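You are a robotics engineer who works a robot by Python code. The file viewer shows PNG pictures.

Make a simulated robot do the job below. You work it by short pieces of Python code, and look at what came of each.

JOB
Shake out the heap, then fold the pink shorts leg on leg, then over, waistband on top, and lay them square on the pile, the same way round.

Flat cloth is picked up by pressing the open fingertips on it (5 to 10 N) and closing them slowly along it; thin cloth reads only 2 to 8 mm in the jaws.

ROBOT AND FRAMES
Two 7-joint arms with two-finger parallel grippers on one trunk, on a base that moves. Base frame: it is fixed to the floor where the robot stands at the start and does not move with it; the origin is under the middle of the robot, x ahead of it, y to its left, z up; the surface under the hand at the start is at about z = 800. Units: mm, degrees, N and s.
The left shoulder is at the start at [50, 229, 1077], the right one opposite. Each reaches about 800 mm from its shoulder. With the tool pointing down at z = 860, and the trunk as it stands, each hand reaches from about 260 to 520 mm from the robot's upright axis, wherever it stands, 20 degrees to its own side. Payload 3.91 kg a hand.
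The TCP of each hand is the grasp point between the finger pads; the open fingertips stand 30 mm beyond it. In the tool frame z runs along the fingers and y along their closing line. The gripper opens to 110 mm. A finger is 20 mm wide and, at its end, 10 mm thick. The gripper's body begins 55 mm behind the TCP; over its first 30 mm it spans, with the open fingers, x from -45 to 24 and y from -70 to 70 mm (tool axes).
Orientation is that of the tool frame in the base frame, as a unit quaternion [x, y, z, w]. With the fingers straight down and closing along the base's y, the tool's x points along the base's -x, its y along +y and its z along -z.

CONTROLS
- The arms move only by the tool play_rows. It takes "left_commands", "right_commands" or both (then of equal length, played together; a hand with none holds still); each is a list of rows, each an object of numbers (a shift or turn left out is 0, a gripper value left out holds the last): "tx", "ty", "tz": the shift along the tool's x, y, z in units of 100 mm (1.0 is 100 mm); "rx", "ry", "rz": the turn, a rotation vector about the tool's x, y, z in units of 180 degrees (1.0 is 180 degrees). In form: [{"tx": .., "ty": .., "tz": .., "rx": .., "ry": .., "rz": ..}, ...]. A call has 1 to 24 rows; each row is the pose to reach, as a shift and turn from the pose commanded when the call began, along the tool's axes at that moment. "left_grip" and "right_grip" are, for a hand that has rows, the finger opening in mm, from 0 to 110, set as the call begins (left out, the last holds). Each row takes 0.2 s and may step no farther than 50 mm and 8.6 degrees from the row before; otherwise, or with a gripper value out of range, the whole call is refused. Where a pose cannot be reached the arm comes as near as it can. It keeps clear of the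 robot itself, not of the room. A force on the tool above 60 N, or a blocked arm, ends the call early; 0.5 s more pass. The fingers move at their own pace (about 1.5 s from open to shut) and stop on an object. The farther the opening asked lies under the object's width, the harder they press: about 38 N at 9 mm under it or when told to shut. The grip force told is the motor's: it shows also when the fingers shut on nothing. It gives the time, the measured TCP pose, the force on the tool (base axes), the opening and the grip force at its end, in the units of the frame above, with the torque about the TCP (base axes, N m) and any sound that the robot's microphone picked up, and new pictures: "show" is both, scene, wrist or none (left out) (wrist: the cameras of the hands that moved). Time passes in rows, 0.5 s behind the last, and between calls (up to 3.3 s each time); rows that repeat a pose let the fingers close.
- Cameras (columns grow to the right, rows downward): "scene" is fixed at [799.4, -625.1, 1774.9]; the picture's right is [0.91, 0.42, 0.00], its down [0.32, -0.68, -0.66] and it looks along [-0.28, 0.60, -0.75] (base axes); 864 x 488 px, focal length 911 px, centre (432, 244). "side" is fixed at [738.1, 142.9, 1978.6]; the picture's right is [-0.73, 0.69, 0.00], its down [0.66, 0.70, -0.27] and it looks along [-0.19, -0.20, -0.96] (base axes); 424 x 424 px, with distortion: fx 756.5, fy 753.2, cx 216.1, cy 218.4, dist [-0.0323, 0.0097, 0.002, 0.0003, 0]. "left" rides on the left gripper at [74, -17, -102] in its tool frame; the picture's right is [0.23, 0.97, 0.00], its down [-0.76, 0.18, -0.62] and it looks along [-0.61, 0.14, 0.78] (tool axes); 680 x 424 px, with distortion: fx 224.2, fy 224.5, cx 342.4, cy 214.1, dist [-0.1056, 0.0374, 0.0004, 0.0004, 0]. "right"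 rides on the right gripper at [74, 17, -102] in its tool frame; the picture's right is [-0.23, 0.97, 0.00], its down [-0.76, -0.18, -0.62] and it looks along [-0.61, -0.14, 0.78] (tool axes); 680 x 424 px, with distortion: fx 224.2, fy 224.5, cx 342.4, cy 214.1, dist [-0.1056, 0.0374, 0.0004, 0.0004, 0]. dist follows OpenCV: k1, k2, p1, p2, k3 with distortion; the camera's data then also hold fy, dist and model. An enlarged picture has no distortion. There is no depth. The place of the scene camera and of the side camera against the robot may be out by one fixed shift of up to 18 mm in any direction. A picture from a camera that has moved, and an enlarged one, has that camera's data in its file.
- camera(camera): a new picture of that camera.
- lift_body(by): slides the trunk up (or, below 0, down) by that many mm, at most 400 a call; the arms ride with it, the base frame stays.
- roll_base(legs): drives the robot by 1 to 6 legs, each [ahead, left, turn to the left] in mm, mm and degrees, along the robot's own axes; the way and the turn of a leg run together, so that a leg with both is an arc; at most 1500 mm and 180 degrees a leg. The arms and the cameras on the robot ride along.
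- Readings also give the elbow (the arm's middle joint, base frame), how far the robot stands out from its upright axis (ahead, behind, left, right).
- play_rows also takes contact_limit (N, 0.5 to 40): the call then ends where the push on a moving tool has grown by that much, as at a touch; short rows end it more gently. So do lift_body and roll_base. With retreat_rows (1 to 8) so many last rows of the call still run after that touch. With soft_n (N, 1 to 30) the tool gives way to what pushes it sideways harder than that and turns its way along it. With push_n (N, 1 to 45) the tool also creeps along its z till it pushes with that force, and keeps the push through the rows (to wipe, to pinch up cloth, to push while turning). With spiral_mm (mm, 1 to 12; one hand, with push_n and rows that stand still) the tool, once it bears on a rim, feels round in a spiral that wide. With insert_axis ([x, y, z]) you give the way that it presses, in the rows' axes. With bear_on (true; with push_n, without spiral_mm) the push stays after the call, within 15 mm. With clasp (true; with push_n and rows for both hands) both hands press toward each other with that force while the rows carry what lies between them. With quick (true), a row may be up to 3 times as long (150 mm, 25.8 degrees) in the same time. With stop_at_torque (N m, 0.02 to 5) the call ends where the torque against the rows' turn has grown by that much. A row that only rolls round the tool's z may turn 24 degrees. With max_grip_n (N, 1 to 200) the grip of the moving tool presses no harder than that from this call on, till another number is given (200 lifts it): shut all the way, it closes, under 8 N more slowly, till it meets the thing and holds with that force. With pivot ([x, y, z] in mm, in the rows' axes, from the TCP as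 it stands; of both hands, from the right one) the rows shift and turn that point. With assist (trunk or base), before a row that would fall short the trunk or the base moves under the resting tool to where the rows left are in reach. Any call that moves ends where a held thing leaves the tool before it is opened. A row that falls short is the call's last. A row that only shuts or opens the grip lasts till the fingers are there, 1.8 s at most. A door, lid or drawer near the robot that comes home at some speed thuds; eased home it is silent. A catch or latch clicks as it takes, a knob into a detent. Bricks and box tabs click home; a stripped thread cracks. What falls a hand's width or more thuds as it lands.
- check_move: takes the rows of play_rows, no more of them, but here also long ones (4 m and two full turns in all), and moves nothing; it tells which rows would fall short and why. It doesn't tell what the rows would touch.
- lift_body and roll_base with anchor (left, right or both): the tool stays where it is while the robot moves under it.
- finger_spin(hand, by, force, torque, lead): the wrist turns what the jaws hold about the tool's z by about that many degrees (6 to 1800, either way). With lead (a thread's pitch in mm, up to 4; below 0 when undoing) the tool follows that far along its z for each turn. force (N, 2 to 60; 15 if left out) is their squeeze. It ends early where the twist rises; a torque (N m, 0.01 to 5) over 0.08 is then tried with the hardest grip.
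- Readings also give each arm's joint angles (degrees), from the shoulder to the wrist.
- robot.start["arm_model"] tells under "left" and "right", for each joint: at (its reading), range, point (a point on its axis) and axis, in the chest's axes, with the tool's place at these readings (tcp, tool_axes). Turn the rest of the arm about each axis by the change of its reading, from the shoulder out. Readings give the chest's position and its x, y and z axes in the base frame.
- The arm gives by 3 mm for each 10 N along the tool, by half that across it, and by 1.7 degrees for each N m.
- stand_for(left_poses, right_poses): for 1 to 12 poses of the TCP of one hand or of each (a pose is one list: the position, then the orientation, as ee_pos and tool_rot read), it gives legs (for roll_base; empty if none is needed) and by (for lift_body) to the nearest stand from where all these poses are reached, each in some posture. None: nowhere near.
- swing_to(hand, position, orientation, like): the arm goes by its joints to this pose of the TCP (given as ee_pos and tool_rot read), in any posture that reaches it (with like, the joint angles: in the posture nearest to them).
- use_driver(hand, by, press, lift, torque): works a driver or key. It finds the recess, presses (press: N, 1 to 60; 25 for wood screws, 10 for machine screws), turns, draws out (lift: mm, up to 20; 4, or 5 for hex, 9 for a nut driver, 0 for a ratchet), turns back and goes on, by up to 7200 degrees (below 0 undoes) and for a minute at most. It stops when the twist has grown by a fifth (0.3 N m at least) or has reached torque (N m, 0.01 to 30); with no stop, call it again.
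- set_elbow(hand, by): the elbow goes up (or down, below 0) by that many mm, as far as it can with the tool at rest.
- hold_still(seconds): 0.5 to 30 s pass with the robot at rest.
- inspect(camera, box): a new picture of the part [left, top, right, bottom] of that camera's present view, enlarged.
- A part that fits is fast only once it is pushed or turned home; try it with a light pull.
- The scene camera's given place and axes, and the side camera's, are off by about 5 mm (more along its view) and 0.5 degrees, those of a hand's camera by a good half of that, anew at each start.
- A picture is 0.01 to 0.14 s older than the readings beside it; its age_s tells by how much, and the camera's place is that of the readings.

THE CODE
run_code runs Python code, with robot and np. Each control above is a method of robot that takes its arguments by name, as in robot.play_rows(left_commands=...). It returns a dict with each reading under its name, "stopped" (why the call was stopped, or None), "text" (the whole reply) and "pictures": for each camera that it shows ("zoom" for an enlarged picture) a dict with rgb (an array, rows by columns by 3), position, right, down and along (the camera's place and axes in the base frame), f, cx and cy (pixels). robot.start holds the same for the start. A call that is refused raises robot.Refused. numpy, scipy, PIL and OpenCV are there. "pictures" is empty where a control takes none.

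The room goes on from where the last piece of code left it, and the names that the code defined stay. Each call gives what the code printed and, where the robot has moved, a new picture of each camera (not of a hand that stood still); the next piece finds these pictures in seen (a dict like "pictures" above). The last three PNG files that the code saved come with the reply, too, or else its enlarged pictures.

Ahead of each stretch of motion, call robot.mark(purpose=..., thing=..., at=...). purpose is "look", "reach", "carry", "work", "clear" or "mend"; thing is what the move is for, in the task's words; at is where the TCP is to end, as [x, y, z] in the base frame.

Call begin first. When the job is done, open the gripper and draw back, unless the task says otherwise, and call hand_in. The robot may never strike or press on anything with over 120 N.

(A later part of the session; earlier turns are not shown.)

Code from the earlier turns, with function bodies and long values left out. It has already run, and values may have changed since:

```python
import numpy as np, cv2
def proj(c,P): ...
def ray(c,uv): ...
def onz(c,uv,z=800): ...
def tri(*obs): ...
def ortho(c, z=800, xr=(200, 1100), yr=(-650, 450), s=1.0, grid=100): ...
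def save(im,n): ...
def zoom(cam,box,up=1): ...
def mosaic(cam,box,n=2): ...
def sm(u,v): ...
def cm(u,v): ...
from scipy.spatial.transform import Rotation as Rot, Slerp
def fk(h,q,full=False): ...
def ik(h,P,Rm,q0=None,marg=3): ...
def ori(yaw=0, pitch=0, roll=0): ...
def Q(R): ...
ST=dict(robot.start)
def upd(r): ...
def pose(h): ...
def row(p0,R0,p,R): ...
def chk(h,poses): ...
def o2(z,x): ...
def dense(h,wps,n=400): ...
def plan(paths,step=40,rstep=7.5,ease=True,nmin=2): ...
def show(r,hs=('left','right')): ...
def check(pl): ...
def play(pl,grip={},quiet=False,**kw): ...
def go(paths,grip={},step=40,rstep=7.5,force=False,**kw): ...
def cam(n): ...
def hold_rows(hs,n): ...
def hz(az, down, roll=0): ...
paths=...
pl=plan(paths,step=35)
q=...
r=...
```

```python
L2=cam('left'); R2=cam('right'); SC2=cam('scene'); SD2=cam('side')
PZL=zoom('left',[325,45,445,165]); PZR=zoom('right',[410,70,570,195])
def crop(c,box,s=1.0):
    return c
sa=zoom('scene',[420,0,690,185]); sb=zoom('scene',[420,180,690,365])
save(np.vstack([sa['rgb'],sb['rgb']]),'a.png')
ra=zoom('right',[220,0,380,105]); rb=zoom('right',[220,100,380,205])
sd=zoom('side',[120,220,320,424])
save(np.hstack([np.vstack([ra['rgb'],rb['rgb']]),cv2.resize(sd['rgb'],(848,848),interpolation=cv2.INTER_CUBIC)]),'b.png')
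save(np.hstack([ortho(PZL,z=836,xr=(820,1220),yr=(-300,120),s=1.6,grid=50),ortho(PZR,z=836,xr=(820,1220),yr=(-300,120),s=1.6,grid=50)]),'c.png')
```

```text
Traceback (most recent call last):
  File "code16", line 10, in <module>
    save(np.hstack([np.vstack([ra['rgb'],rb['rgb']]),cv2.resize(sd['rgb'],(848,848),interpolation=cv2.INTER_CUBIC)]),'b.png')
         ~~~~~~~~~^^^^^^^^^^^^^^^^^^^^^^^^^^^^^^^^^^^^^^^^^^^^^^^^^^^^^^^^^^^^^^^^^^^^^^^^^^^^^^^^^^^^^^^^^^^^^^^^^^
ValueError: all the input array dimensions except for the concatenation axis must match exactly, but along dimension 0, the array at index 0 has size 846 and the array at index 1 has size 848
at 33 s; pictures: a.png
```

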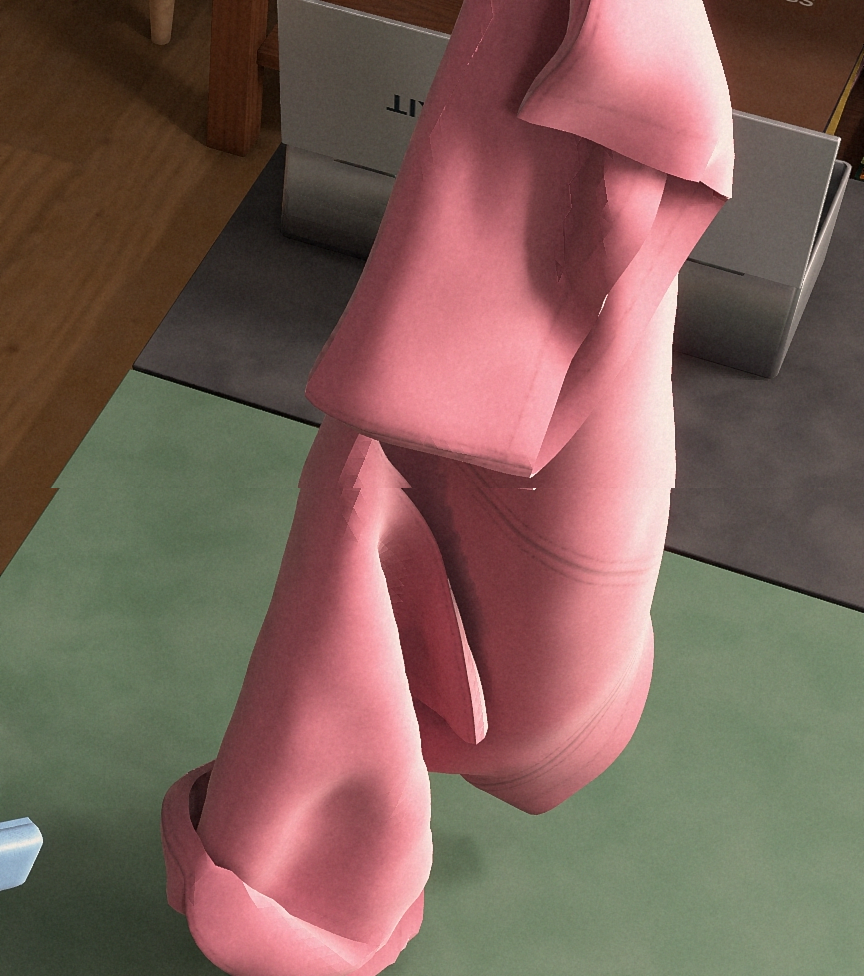

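```python
def stack(ims,ax=1):
    if ax==1:
        H=max(i.shape[0] for i in ims); return np.hstack([np.pad(i,((0,H-i.shape[0]),(0,0),(0,0))) for i in ims])
    W=max(i.shape[1] for i in ims); return np.vstack([np.pad(i,((0,0),(0,W-i.shape[1]),(0,0))) for i in ims])
def up(im,s): return cv2.resize(im,None,fx=s,fy=s,interpolation=cv2.INTER_CUBIC)
save(stack([stack([ra['rgb'],rb['rgb']],0),up(sd['rgb'],2)]),'b.png')
save(np.hstack([ortho(PZL,z=836,xr=(820,1220),yr=(-300,120),s=1.6,grid=50),ortho(PZR,z=836,xr=(820,1220),yr=(-300,120),s=1.6,grid=50)]),'c.png')
lz=zoom('left',[270,130,410,235]); save(up(lz['rgb'],1.5),'a.png')
```

```text
at 33 s; pictures: b.png, c.png, a.png
```

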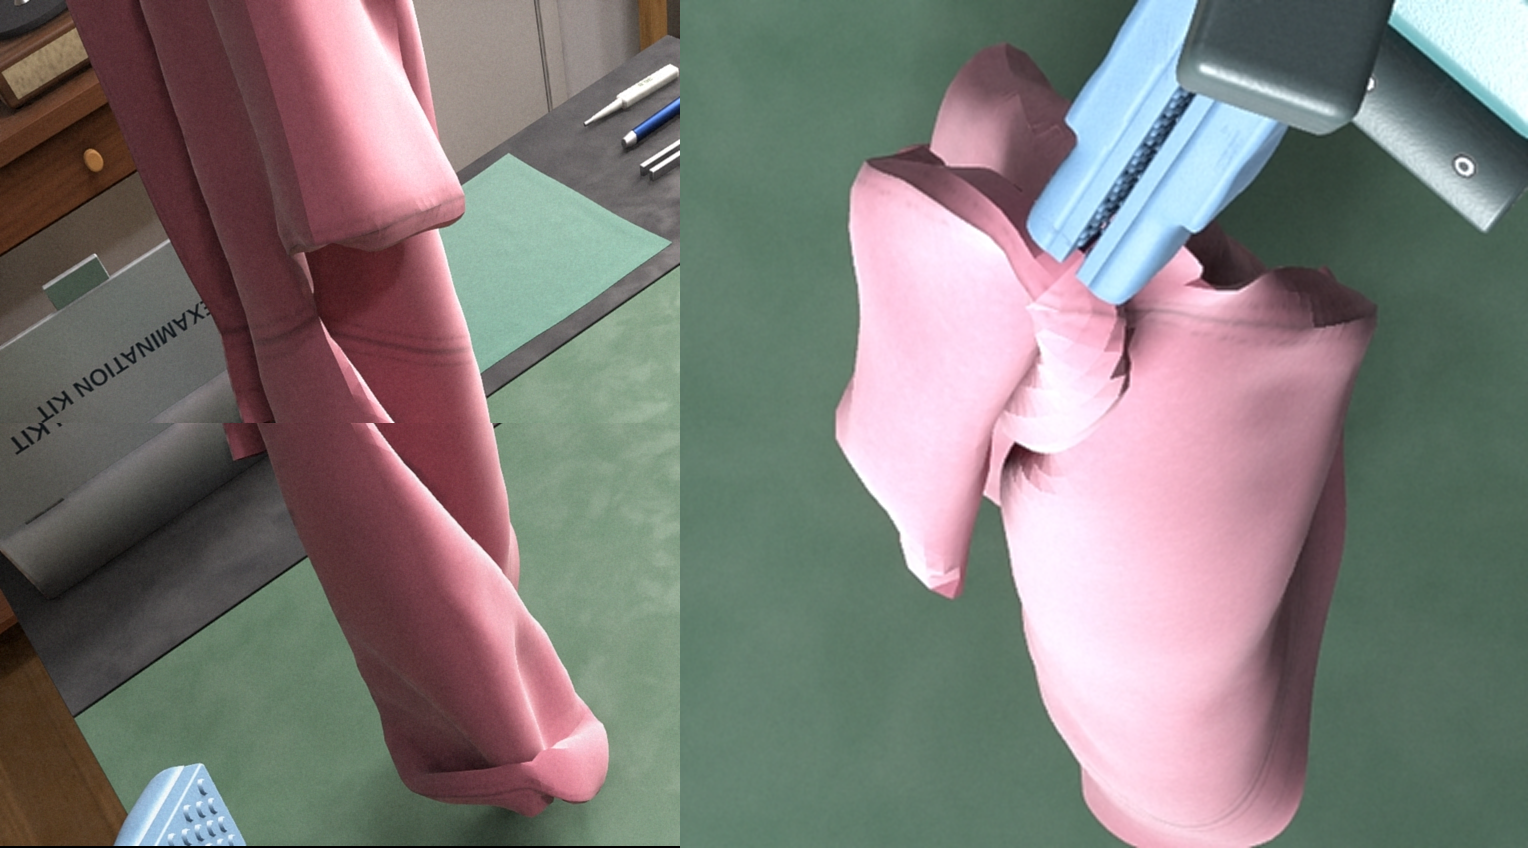

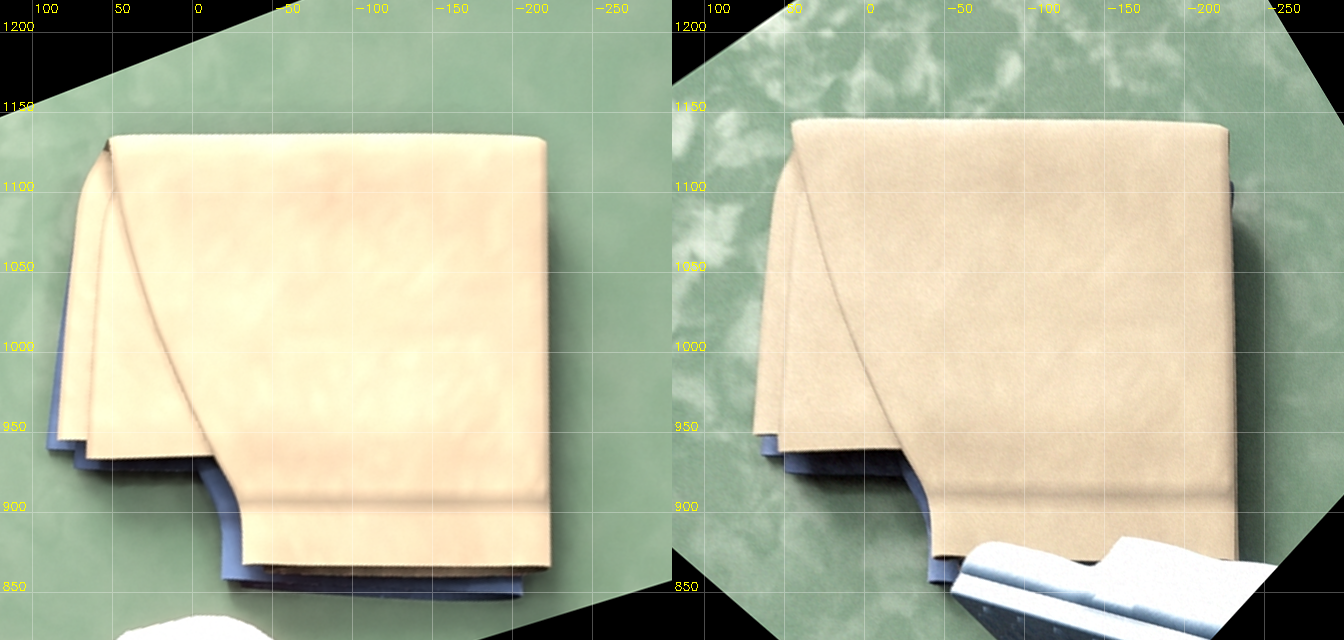

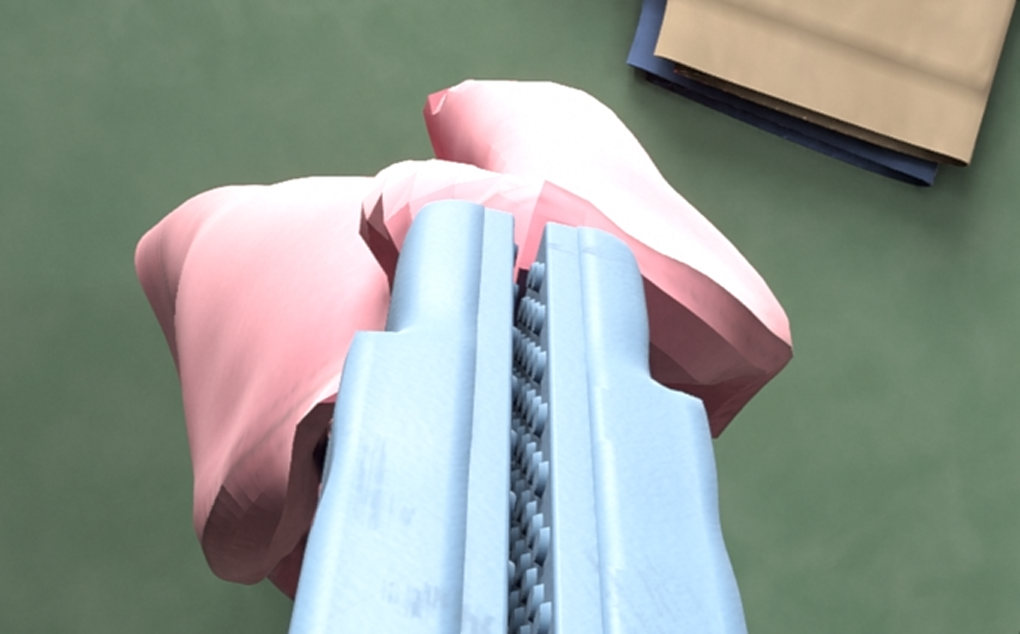

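```python
s1=zoom('scene',[430,255,580,365]); s2=zoom('scene',[530,215,680,325])
save(stack([s1['rgb'],s2['rgb']],0),'a.png')
r1=zoom('right',[285,140,375,210]); r2=zoom('right',[275,90,375,160])
save(up(stack([r1['rgb'],r2['rgb']],0),1.3),'b.png')
print(onz(SC2,(600,314),1000),onz(SC2,(600,314),950),onz(SC2,(600,314),900))
print(tri((SC2,(600,314)),(R2,(350,148))))
print(tri((SC2,(500,358)),(R2,(330,203))))
print(tri((SC2,(585,181)),(R2,(331,55))))
print(tri((SC2,(567,278)),(R2,(338,150))))
```

```text
[ 718.23054995  -26.20147034 1000.        ] [712.99313544  12.44213075 950.        ] [707.75572094  51.08573184 900.        ]
(array([703.1,  85.3, 850.8]), [3.1, 3.1])
(array([579.9,  79.1, 686.7]), [1.6, 1.6])
(array([ 672.1,    5.3, 1145.8]), [3.4, 3.4])
(array([657. ,  67.4, 905.6]), [11.7, 11.7])
at 33 s; pictures: a.png, b.png
```

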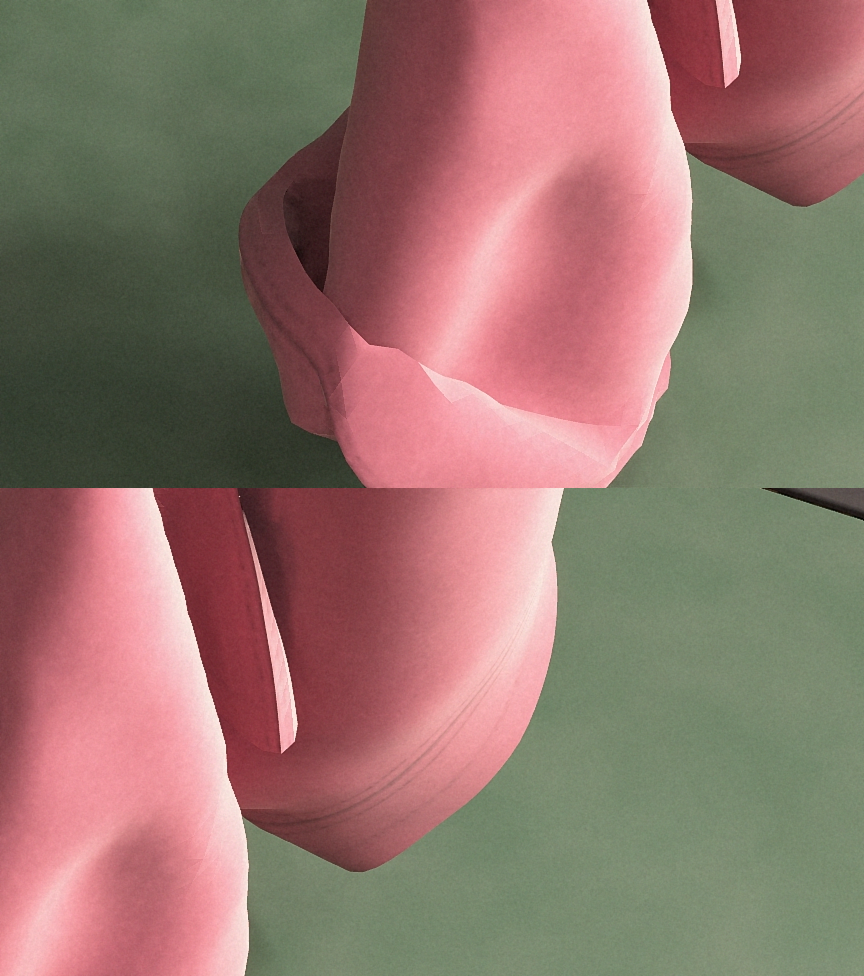

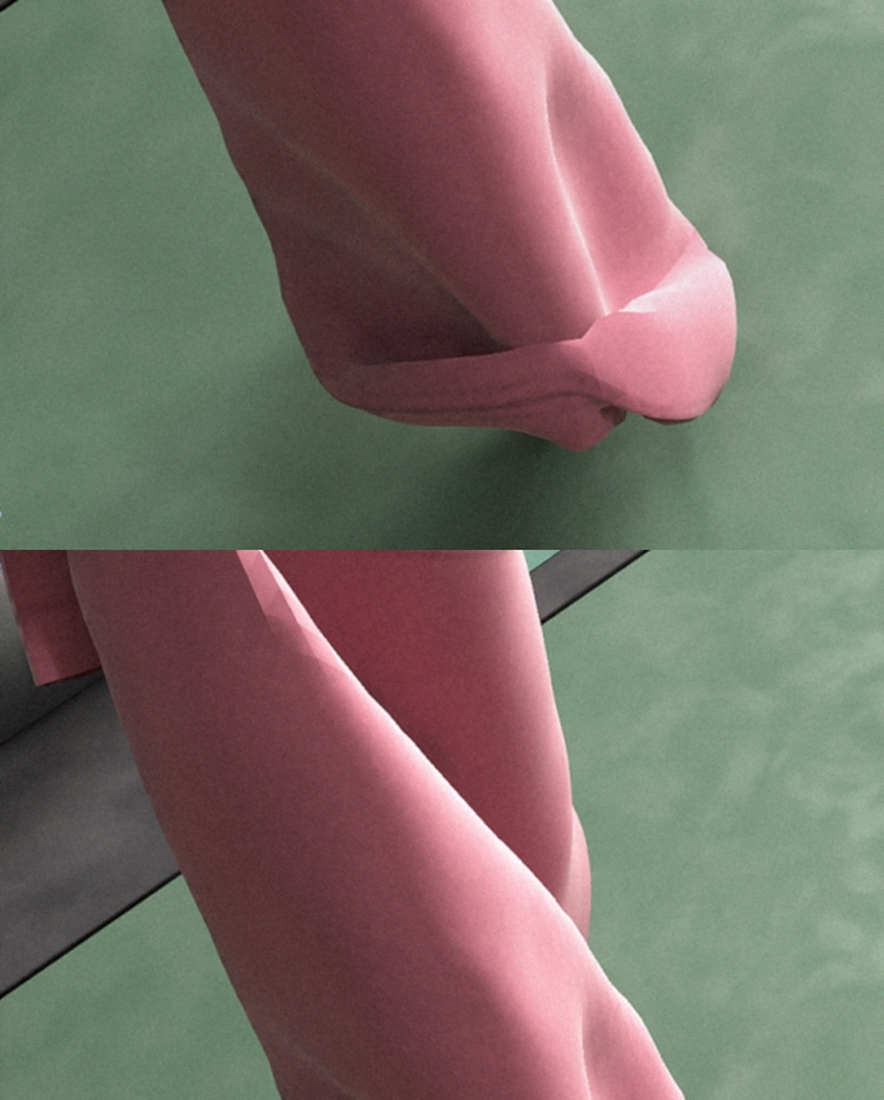

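```python
r3=zoom('right',[245,55,335,125]); save(up(r3['rgb'],1.6),'a.png')
for uv in [(232,37),(262,32)]:
    print([onz(rb,uv,z).round() for z in (1130,1100,1070,1040)])
print('seam',[onz(ra,(228,335),z).round() for z in (1180,1150,1120,1090)])
print('centre seam',tri((ra,(462,350)),(sb,(655,575-488))))
for z in (1130,1100,1070):
    p=onz(rb,(232,37),z); print(p.round(),proj(SC2,p).round(),proj(SD2,p).round(),proj(L2,p).round())
print(R2['position'])
s3=zoom('scene',[480,60,620,200]); save(s3['rgb'],'b.png')
```

```text
[array([ 556.,   -6., 1130.]), array([ 563.,   43., 1100.]), array([ 570.,   91., 1070.]), array([ 576.,  140., 1040.])]
[array([ 566.,  -13., 1130.]), array([ 574.,   34., 1100.]), array([ 582.,   82., 1070.]), array([ 590.,  129., 1040.])]
seam [array([ 562.,  -42., 1180.]), array([ 572.,   16., 1150.]), array([ 583.,   74., 1120.]), array([ 593.,  132., 1090.])]
centre seam (array([ 715.8,  119.1, 1016.8]), [1.8, 1.8])
[ 556.   -6. 1130.] [471. 168.] [242. 222.] [342. 247.]
[ 563.   43. 1100.] [494. 162.] [265. 261.] [319. 235.]
[ 570.   91. 1070.] [514. 156.] [288. 298.] [299. 224.]
[ 513.2 -312.5 1319.8]
at 33 s; pictures: a.png, b.png
```

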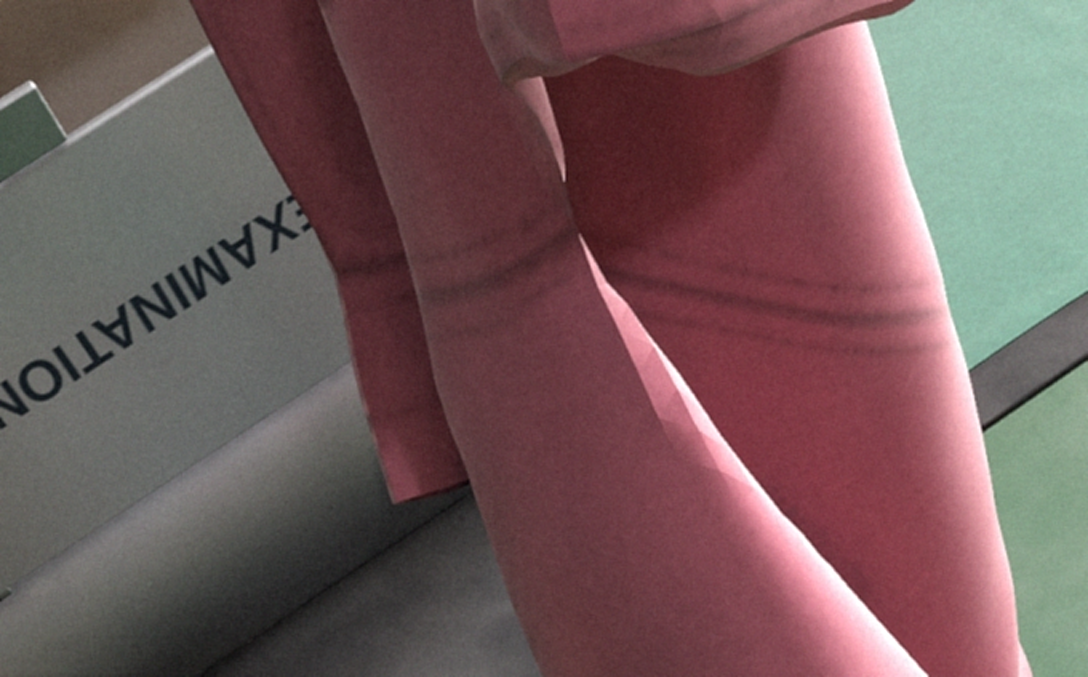

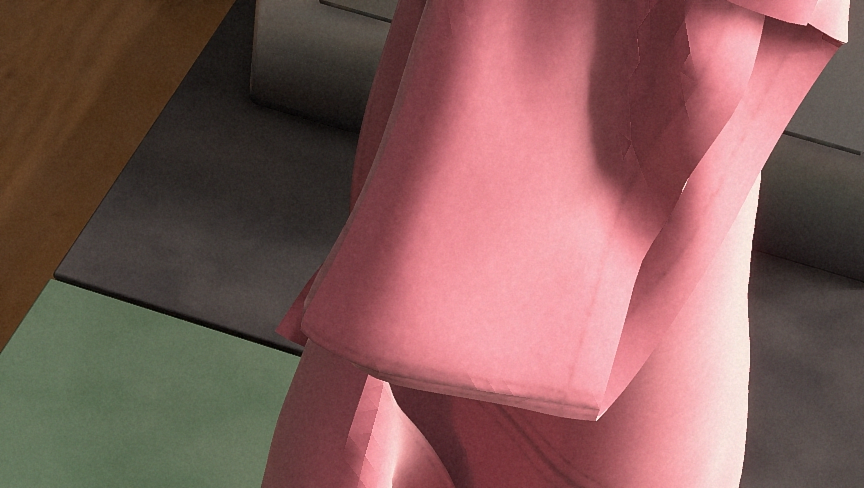

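```python
print(tri((r3,np.array((391,501))/1.6),(s3,(277,331))))
print(tri((r3,np.array((391,501))/1.6),(s3,(277,331)))[0])
r4=zoom('right',[245,55,335,125]); s4=zoom('scene',[480,60,620,200])
save(stack([r4['rgb'],s4['rgb']]),'a.png')
C1=tri((r3,np.array((391,501))/1.6),(s3,(277,331)))[0]
sdz=zoom('side',[200,240,320,360]); im=up(sdz['rgb'],2); u=proj(sdz,C1)*2; cv2.circle(im,tuple(u.astype(int)),6,(255,255,0),2)
lz=zoom('left',[265,175,345,255]); im2=up(lz['rgb'],1.3); u=proj(lz,C1)*1.3; cv2.circle(im2,tuple(u.astype(int)),6,(255,255,0),2)
save(stack([im,im2]),'b.png')
```

```text
(array([ 566.5,   71.8, 1084.1]), [1.6, 1.6])
[ 566.5   71.8 1084.1]
at 33 s; pictures: a.png, b.png
```

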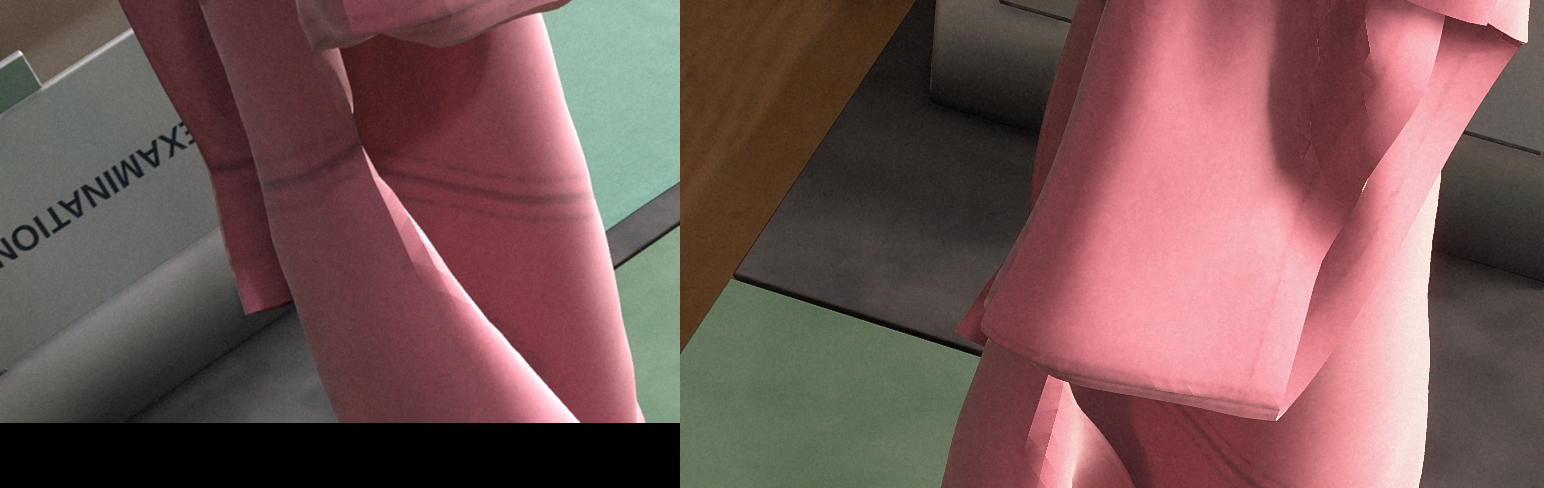

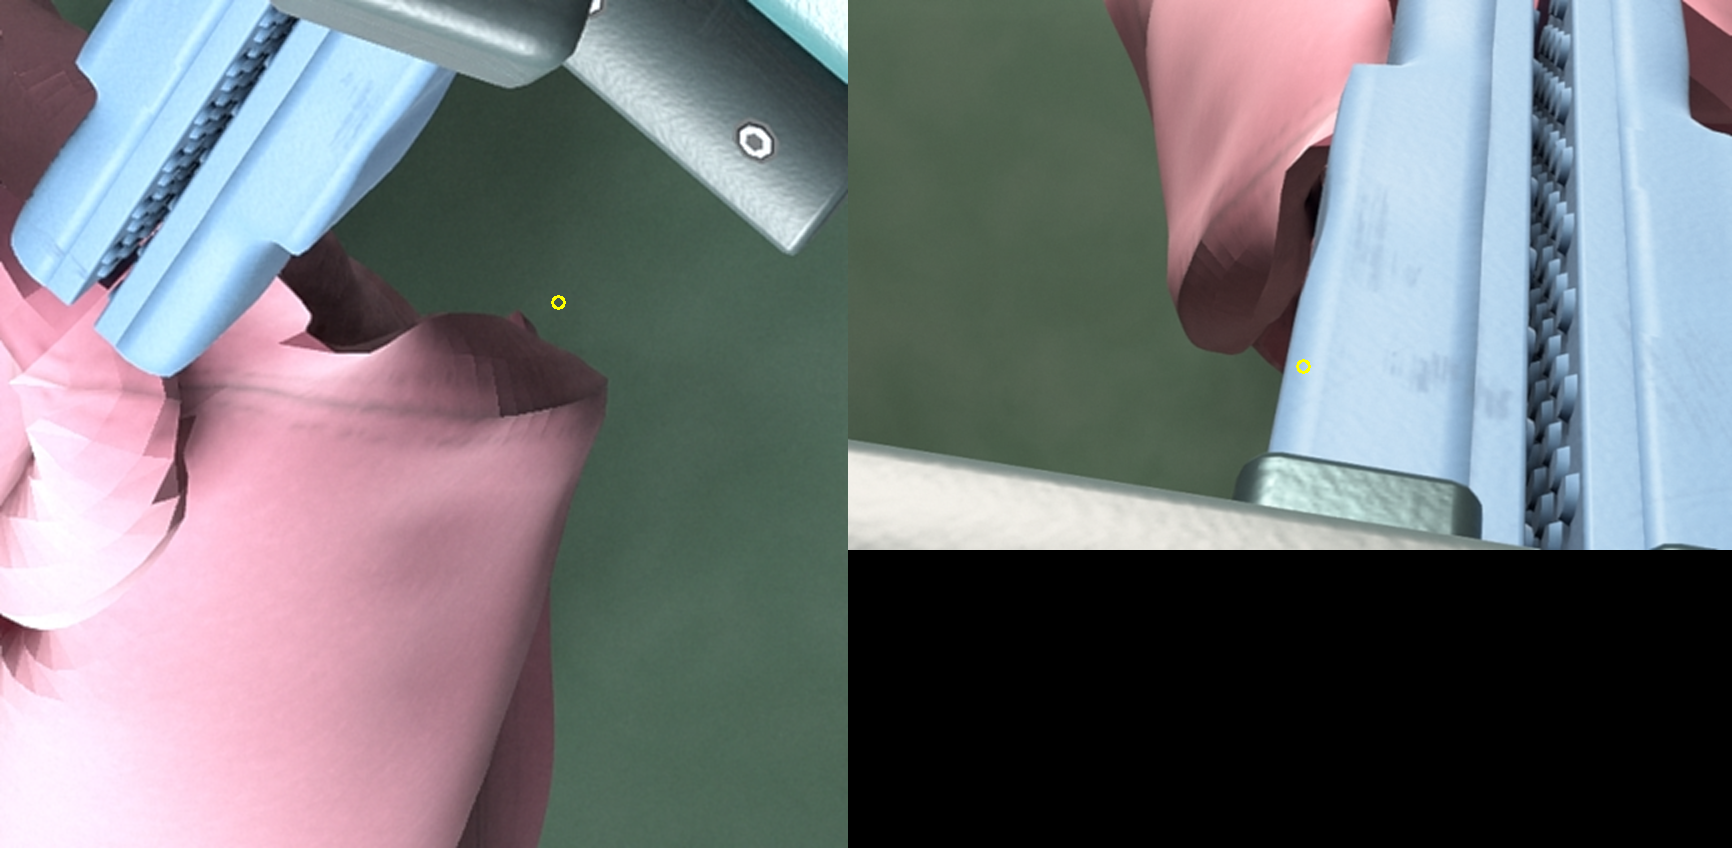

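```python
print('flap',tri((r3,np.array((505,80))/1.6),(s3,(303,335))))
Rg=hz(50,8); f=Rg[:,2]
pre=C1+np.array([0,0,22])-f*105
print(pre)
robot.mark(purpose='reach',thing='pink shorts, waistband corner',at=[float(v) for v in C1+[0,0,22]])
r=go({'right':[([500,-130,1160],hz(55,16)),(pre,Rg)]},grip={'right':60})
R3=cam('right'); rz=zoom('right',[240,20,450,220]); save(up(rz['rgb'],1.5),'a.png')
```

```text
flap (array([ 601.1,  -13.2, 1174.2]), [2.3, 2.3])
[ 499.66413529   -7.85188188 1120.7131756 ]
right hand would fall short: row 4, 5, 6, 7, 8 (row 4: joint 4 at its end (1 is at the shoulder); short by 36.0 mm and 3.0 degrees; another posture of the arm reaches the last pose; with assist the robot looks for a place from which the rows are in reach)
Traceback (most recent call last):
  File "code21", line 7, in <module>
    r=go({'right':[([500,-130,1160],hz(55,16)),(pre,Rg)]},grip={'right':60})
  File "code6", line 54, in go
    if not force: raise RuntimeError('not in reach')
                  ^^^^^^^^^^^^^^^^^^^^^^^^^^^^^^^^^^
RuntimeError: not in reach
at 33 s; pictures: scene, side
```

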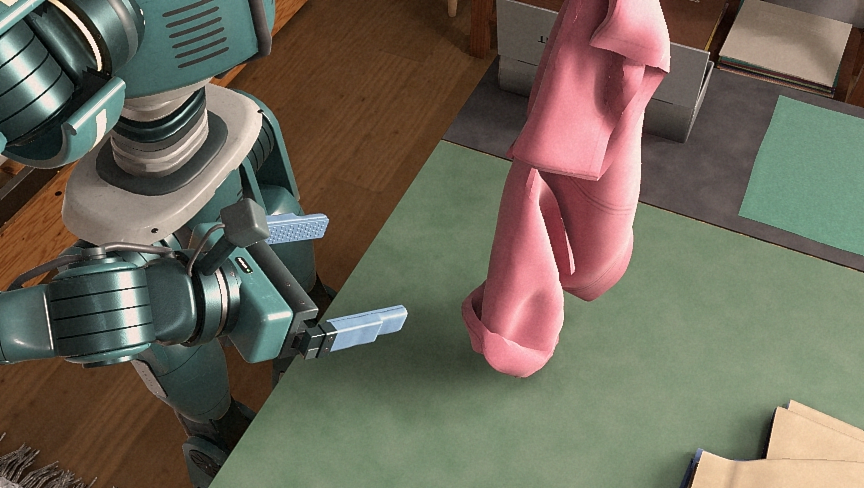

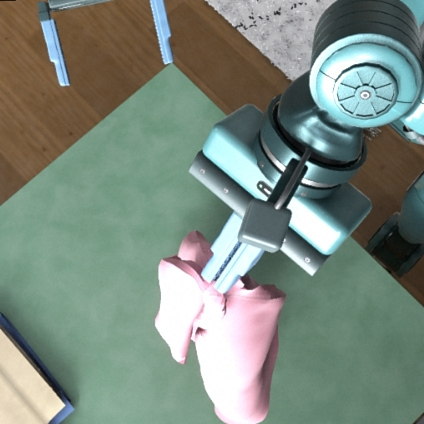

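```python
for az in (50,56,62):
  for dn in (0,8):
    Rg=hz(az,dn); f=Rg[:,2]; pre=C1+np.array([0,0,22])-f*100
    pl=plan({'right':[([530,-140,1135],hz(62,10)),(pre,Rg)]}); print(az,dn,pre.round(),check(pl)[:200])
```

```text
50 0 [ 502.   -5. 1106.] every row is in reach
50 8 [ 503.   -4. 1120.] every row is in reach
56 0 [ 511.  -11. 1106.] every row is in reach
56 8 [ 511.  -10. 1120.] every row is in reach
62 0 [ 520.  -16. 1106.] every row is in reach
62 8 [ 520.  -16. 1120.] every row is in reach
at 33 s; pictures: scene, side
```

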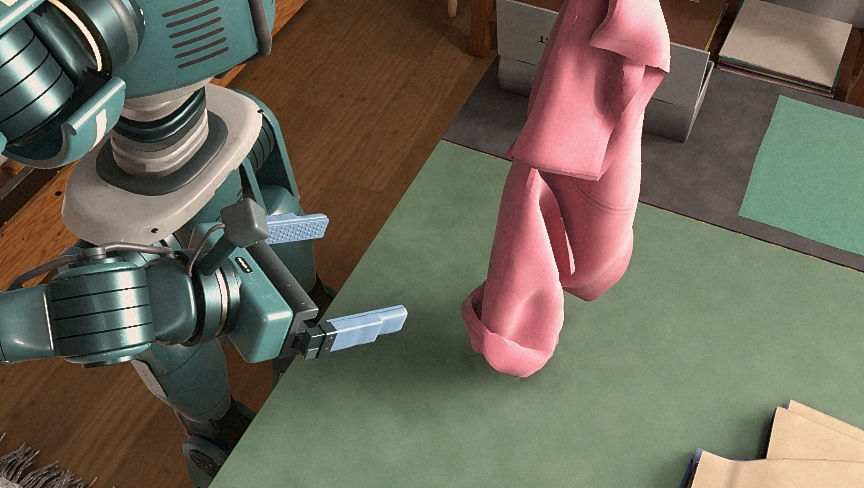

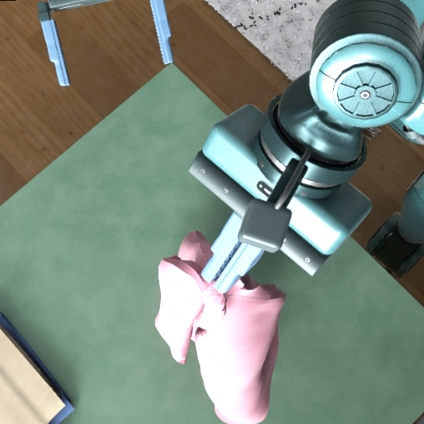

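```python
Rg=hz(52,3); f=Rg[:,2]; pre=C1+np.array([0,0,22])-f*90
r=go({'right':[([530,-140,1135],hz(62,10)),(pre,Rg)]},grip={'right':60})
R3=cam('right'); rz=zoom('right',[240,20,450,220]); save(up(rz['rgb'],1.5),'a.png')
```

```text
t 35.4 stopped None base [150.8, -0.9, -0.2] chest [149.5, 0.0, 1276.9]
  right [511.5, 2.2, 1112.3] z [ 0.62  0.78 -0.05] x [0.04 0.04 1.  ] F [0.5, -0.6, 1.0] w 59.6 g 0.0 q [13, 37, -50, 137, 3, -28, -149] elb [268.9, -405.0, 1029.9]
at 36 s; pictures: scene, right, side, a.png
```

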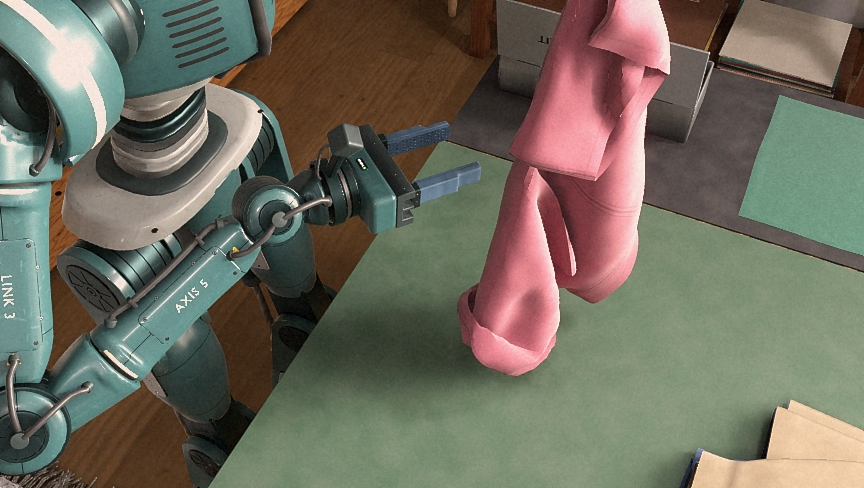

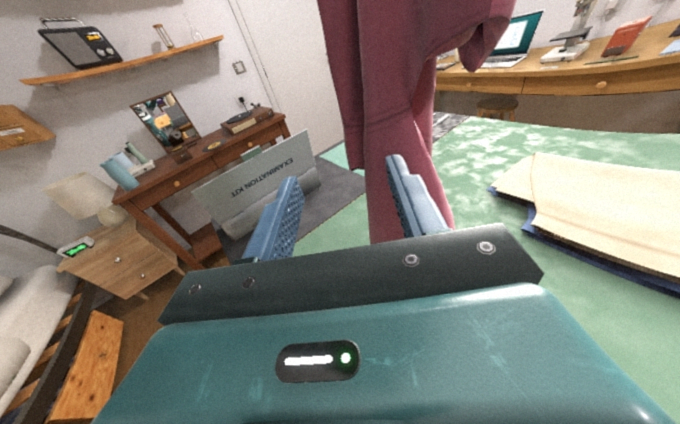

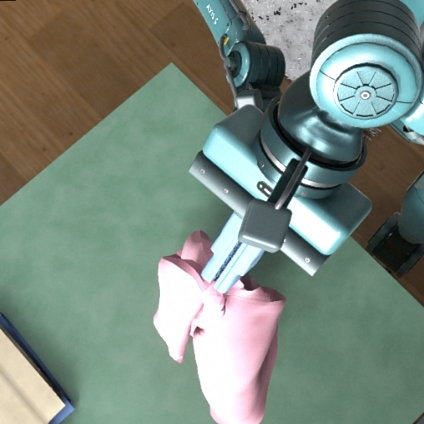

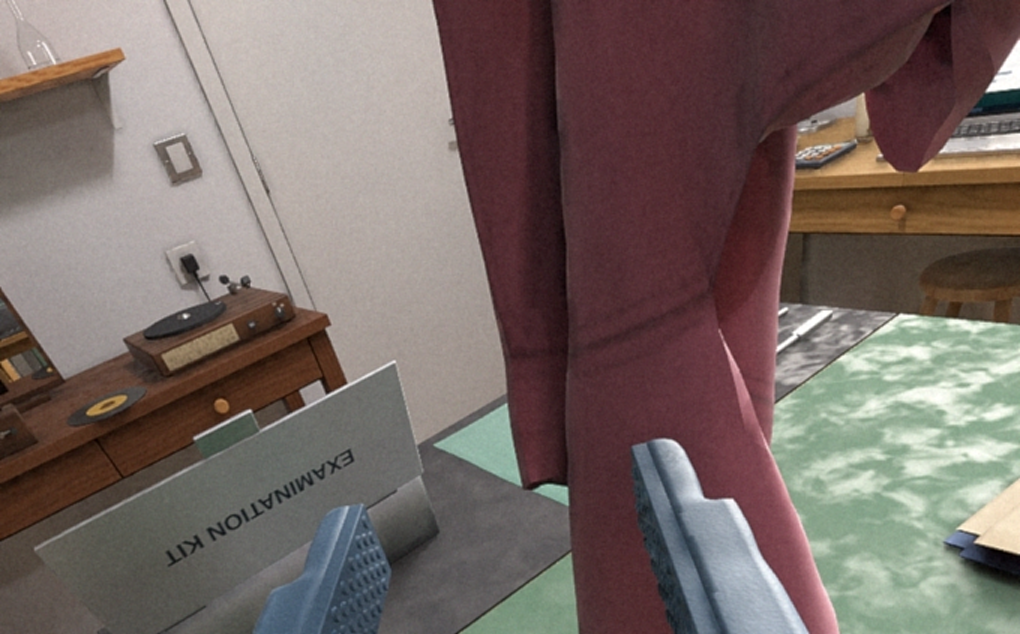

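```python
r5=zoom('right',[315,110,405,185]); s5=zoom('scene',[480,110,570,190])
g=lambda im:(255*(im/255.)**0.7).astype(np.uint8)
save(stack([up(g(r5['rgb']),1.25),s5['rgb']],0),'a.png')
print(ST['time_s'])
```

```text
35.4
at 37 s; pictures: a.png
```

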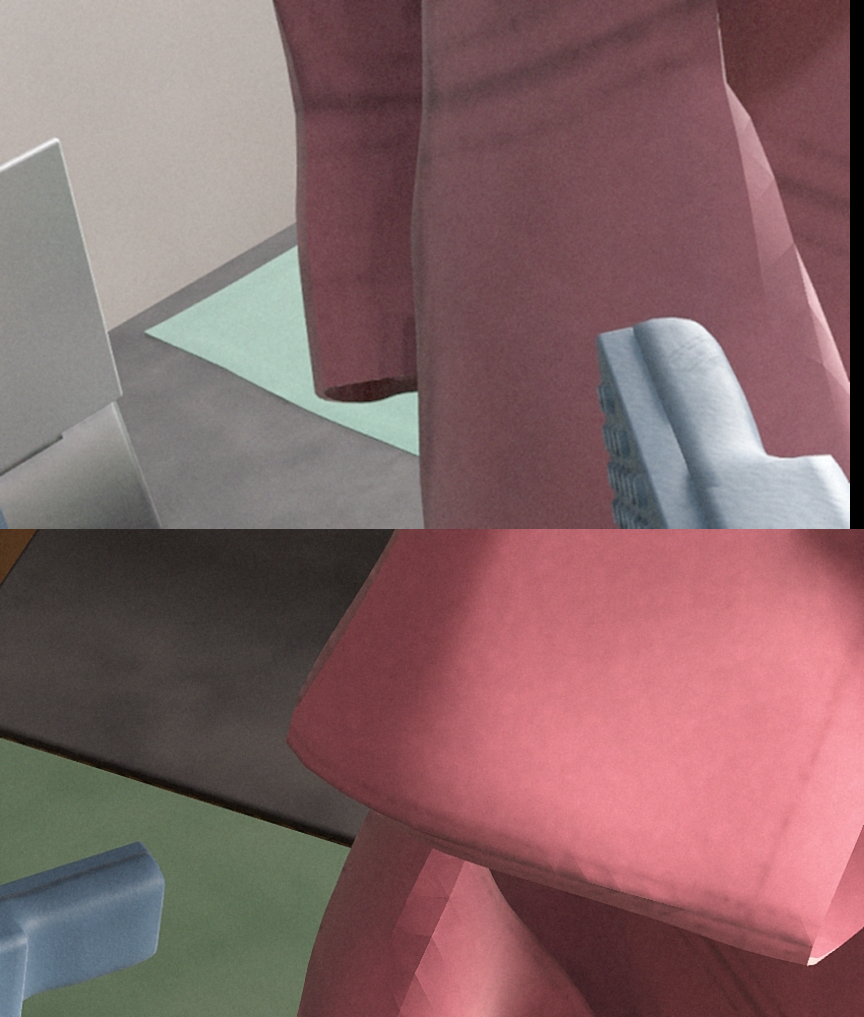

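```python
for uv in [(318,395),(380,400),(415,391)]:
    print(uv,[onz(r5,np.array(uv)/1.25,z).round() for z in (1090,1084,1078)])
print('earlier',onz(rz,np.array((526,487))/1.5,1084).round(), 'first',onz(r3,np.array((391,501))/1.6,1084).round(),onz(r3,np.array((468,485))/1.6,1084).round())
print('seam',onz(r5,np.array((298,105))/1.25,1129).round())
o,d=ray(r5,np.array((420,330))/1.25); print('leg edge',[(o+d*t).round() for t in (150,170,190,210)])
r6=zoom('right',[315,110,405,185]); save(up(g(r6['rgb']),1.25),'a.png')
```

```text
(318, 395) [array([ 563.,   70., 1090.]), array([ 569.,   79., 1084.]), array([ 575.,   89., 1078.])]
(380, 400) [array([ 566.,   61., 1090.]), array([ 572.,   70., 1084.]), array([ 579.,   79., 1078.])]
(415, 391) [array([ 570.,   58., 1090.]), array([ 577.,   67., 1084.]), array([ 583.,   76., 1078.])]
earlier [ 566.   67. 1084.] first [ 567.   69. 1084.] [ 581.   60. 1084.]
seam [ 566.   64. 1129.]
leg edge [array([ 544.,   20., 1123.]), array([ 555.,   34., 1113.]), array([ 565.,   48., 1104.]), array([ 576.,   62., 1095.])]
at 37 s; pictures: a.png
```

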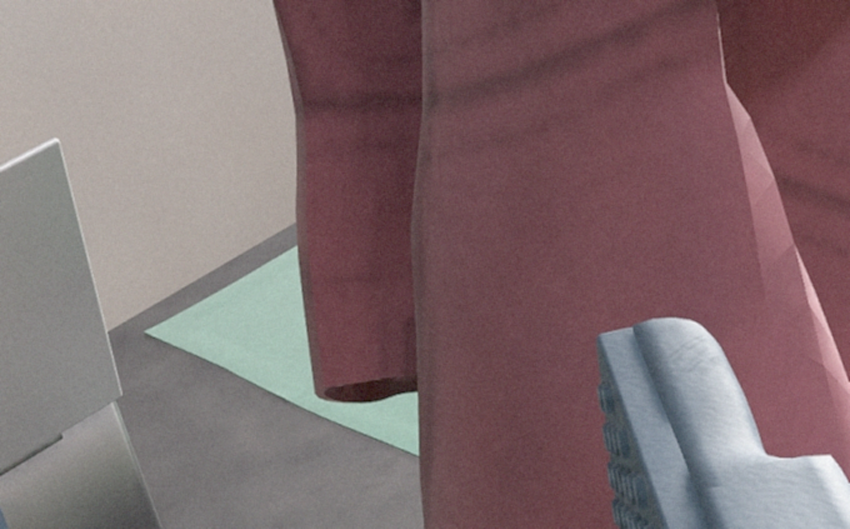

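```python
def linedir(*obs):
    N=[]
    for c,a,b in obs:
        n=np.cross(ray(c,a)[1],ray(c,b)[1]); N.append(n/np.linalg.norm(n))
    u,s,v=np.linalg.svd(np.array(N)); return v[-1].round(2),s.round(2)
o1=(r3,np.array((391,501))/1.6,np.array((468,485))/1.6); o3=(s3,(277,331),(303,347)); o4=(r5,np.array((318,395))/1.25,np.array((415,391))/1.25)
print(linedir(o1,o3),linedir(o4,o3),linedir(o1,o3,o4))
print('seam dir',linedir((r3,np.array((338,272))/1.6,np.array((408,263))/1.6),(r5,np.array((300,105))/1.25,np.array((420,103))/1.25)))
lz=zoom('left',[275,185,335,245]); sdz=zoom('side',[225,255,305,335])
save(stack([up(g(lz['rgb']),1.2),up(g(sdz['rgb']),1.5)]),'a.png')
print([onz(sdz,(u,v),1084).round() for u,v in[(0,0),(424,0),(0,424)]])
```

```text
(array([-0.93, -0.03,  0.38]), array([1.4 , 0.23])) (array([-0.86, -0.15,  0.48]), array([1.36, 0.37])) (array([-0.87, -0.15,  0.46]), array([1.69, 0.37, 0.04]))
seam dir (array([-0.93,  0.06,  0.36]), array([1.4 , 0.18]))
[array([ 590.,    2., 1084.]), array([ 519.,   69., 1084.]), array([ 657.,   72., 1084.])]
at 37 s; pictures: a.png
```

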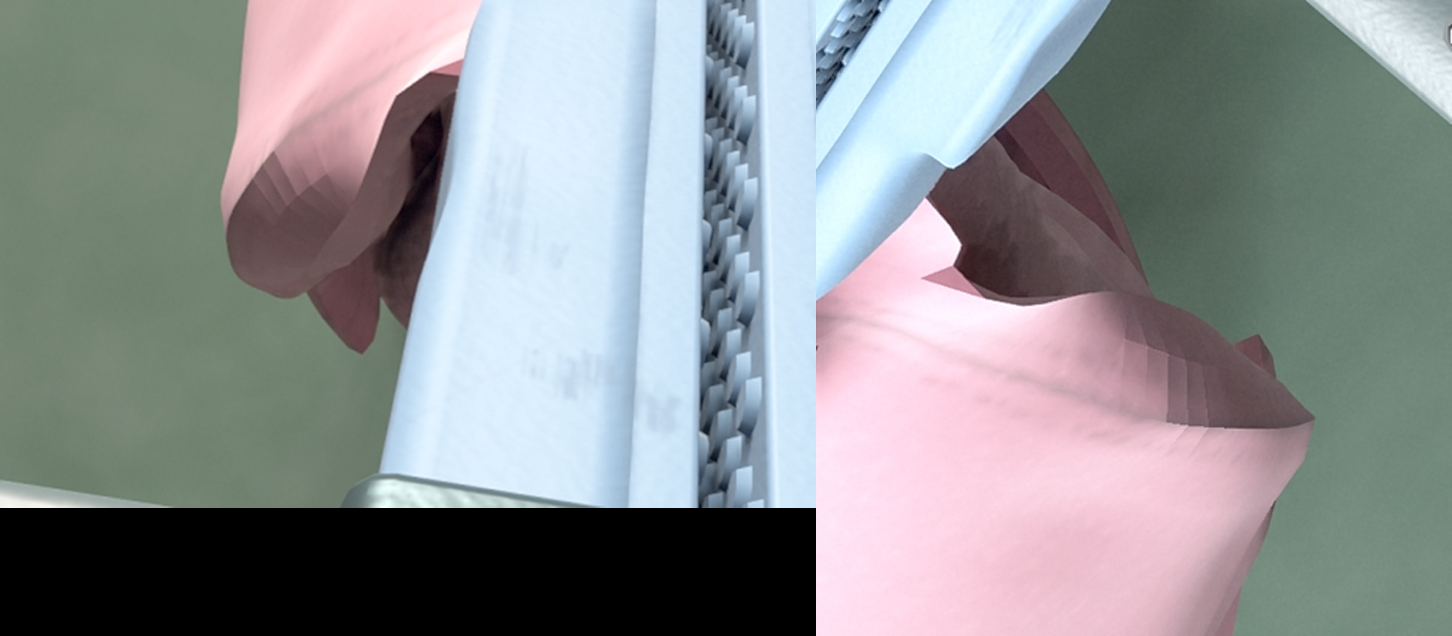

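```python
print(tri((lz,np.array((362,352))/1.2),(r5,np.array((318,395))/1.25)))
print(tri((sdz,np.array((1257-816,337))/1.5),(r5,np.array((318,395))/1.25)))
print('flap from above',[onz(lz,np.array(uv)/1.2,1084).round() for uv in [(362,352),(310,292),(378,300),(378,255)]])
print('leg from above',[[onz(lz,np.array(uv)/1.2,z).round() for z in (1100,1000,900)] for uv in [(378,260),(390,310),(405,326)]])
print('leg from side',[[onz(sdz,(np.array(uv)-[816,0])/1.5,z).round() for z in (1100,1000)] for uv in [(1000,135),(1080,195),(1145,290)]])
print('scene silhouette',[[onz(s5,uv,z).round() for z in (1140,1110,1080)] for uv in [(368,285),(330,370),(305,450)]])
for v in (20,120,220,320,420,520):
    o,d=ray(r5,np.array((420,v))/1.25); t=(1105-o[2])/d[2]; print(v,(o+d*t).round())
```

```text
(array([ 568.6,   85.5, 1081.8]), [3.3, 3.3])
(array([ 575.2,   86.3, 1078.7]), [1.9, 1.9])
flap from above [array([ 566.,   87., 1084.]), array([ 578.,  104., 1084.]), array([ 580.,   87., 1084.]), array([ 591.,   90., 1084.])]
leg from above [[array([ 591.,   89., 1100.]), array([ 582.,   91., 1000.]), array([572.,  94., 900.])], [array([ 580.,   83., 1100.]), array([ 568.,   84., 1000.]), array([556.,  85., 900.])], [array([ 577.,   79., 1100.]), array([ 565.,   79., 1000.]), array([552.,  78., 900.])]]
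leg from side [[array([ 587.,   39., 1100.]), array([ 570.,   27., 1000.])], [array([ 585.,   53., 1100.]), array([ 567.,   43., 1000.])], [array([ 588.,   70., 1100.]), array([ 571.,   62., 1000.])]]
scene silhouette [[array([ 593.,   19., 1140.]), array([ 584.,   49., 1110.]), array([ 574.,   79., 1080.])], [array([ 595.,   -3., 1140.]), array([ 585.,   27., 1110.]), array([ 576.,   56., 1080.])], [array([ 598.,  -21., 1140.]), array([ 589.,    7., 1110.]), array([ 579.,   36., 1080.])]]
20 [ 640.  130. 1105.]
120 [ 609.   96. 1105.]
220 [ 585.   70. 1105.]
320 [ 566.   49. 1105.]
420 [ 551.   32. 1105.]
520 [ 538.   17. 1105.]
at 37 s; pictures: none, as the robot has not moved
```

```python
E=np.array([568,82,1101.]); Rg=hz(35,5); f=Rg[:,2]; nn=np.array([np.sin(np.radians(35)),-np.cos(np.radians(35)),0])
r=go({'right':[(E-f*48-nn*8,Rg)]},grip={'right':38},step=25,rstep=6)
r7=zoom('right',[285,100,405,200]); lz=zoom('left',[275,185,335,245])
save(stack([up(g(r7['rgb']),1.25),g(lz['rgb'])],0),'a.png')
```

```text
t 38.7 stopped None base [150.8, -0.9, -0.2] chest [149.5, -0.1, 1276.5]
  right [523.8, 60.6, 1105.2] z [ 0.81  0.58 -0.08] x [0.07 0.05 1.  ] F [0.1, -0.5, 1.1] w 37.6 g 0.0 q [6, 12, -55, 130, -25, -46, -148] elb [245.8, -279.9, 974.0]
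at 39 s; pictures: scene, right, side, a.png
```

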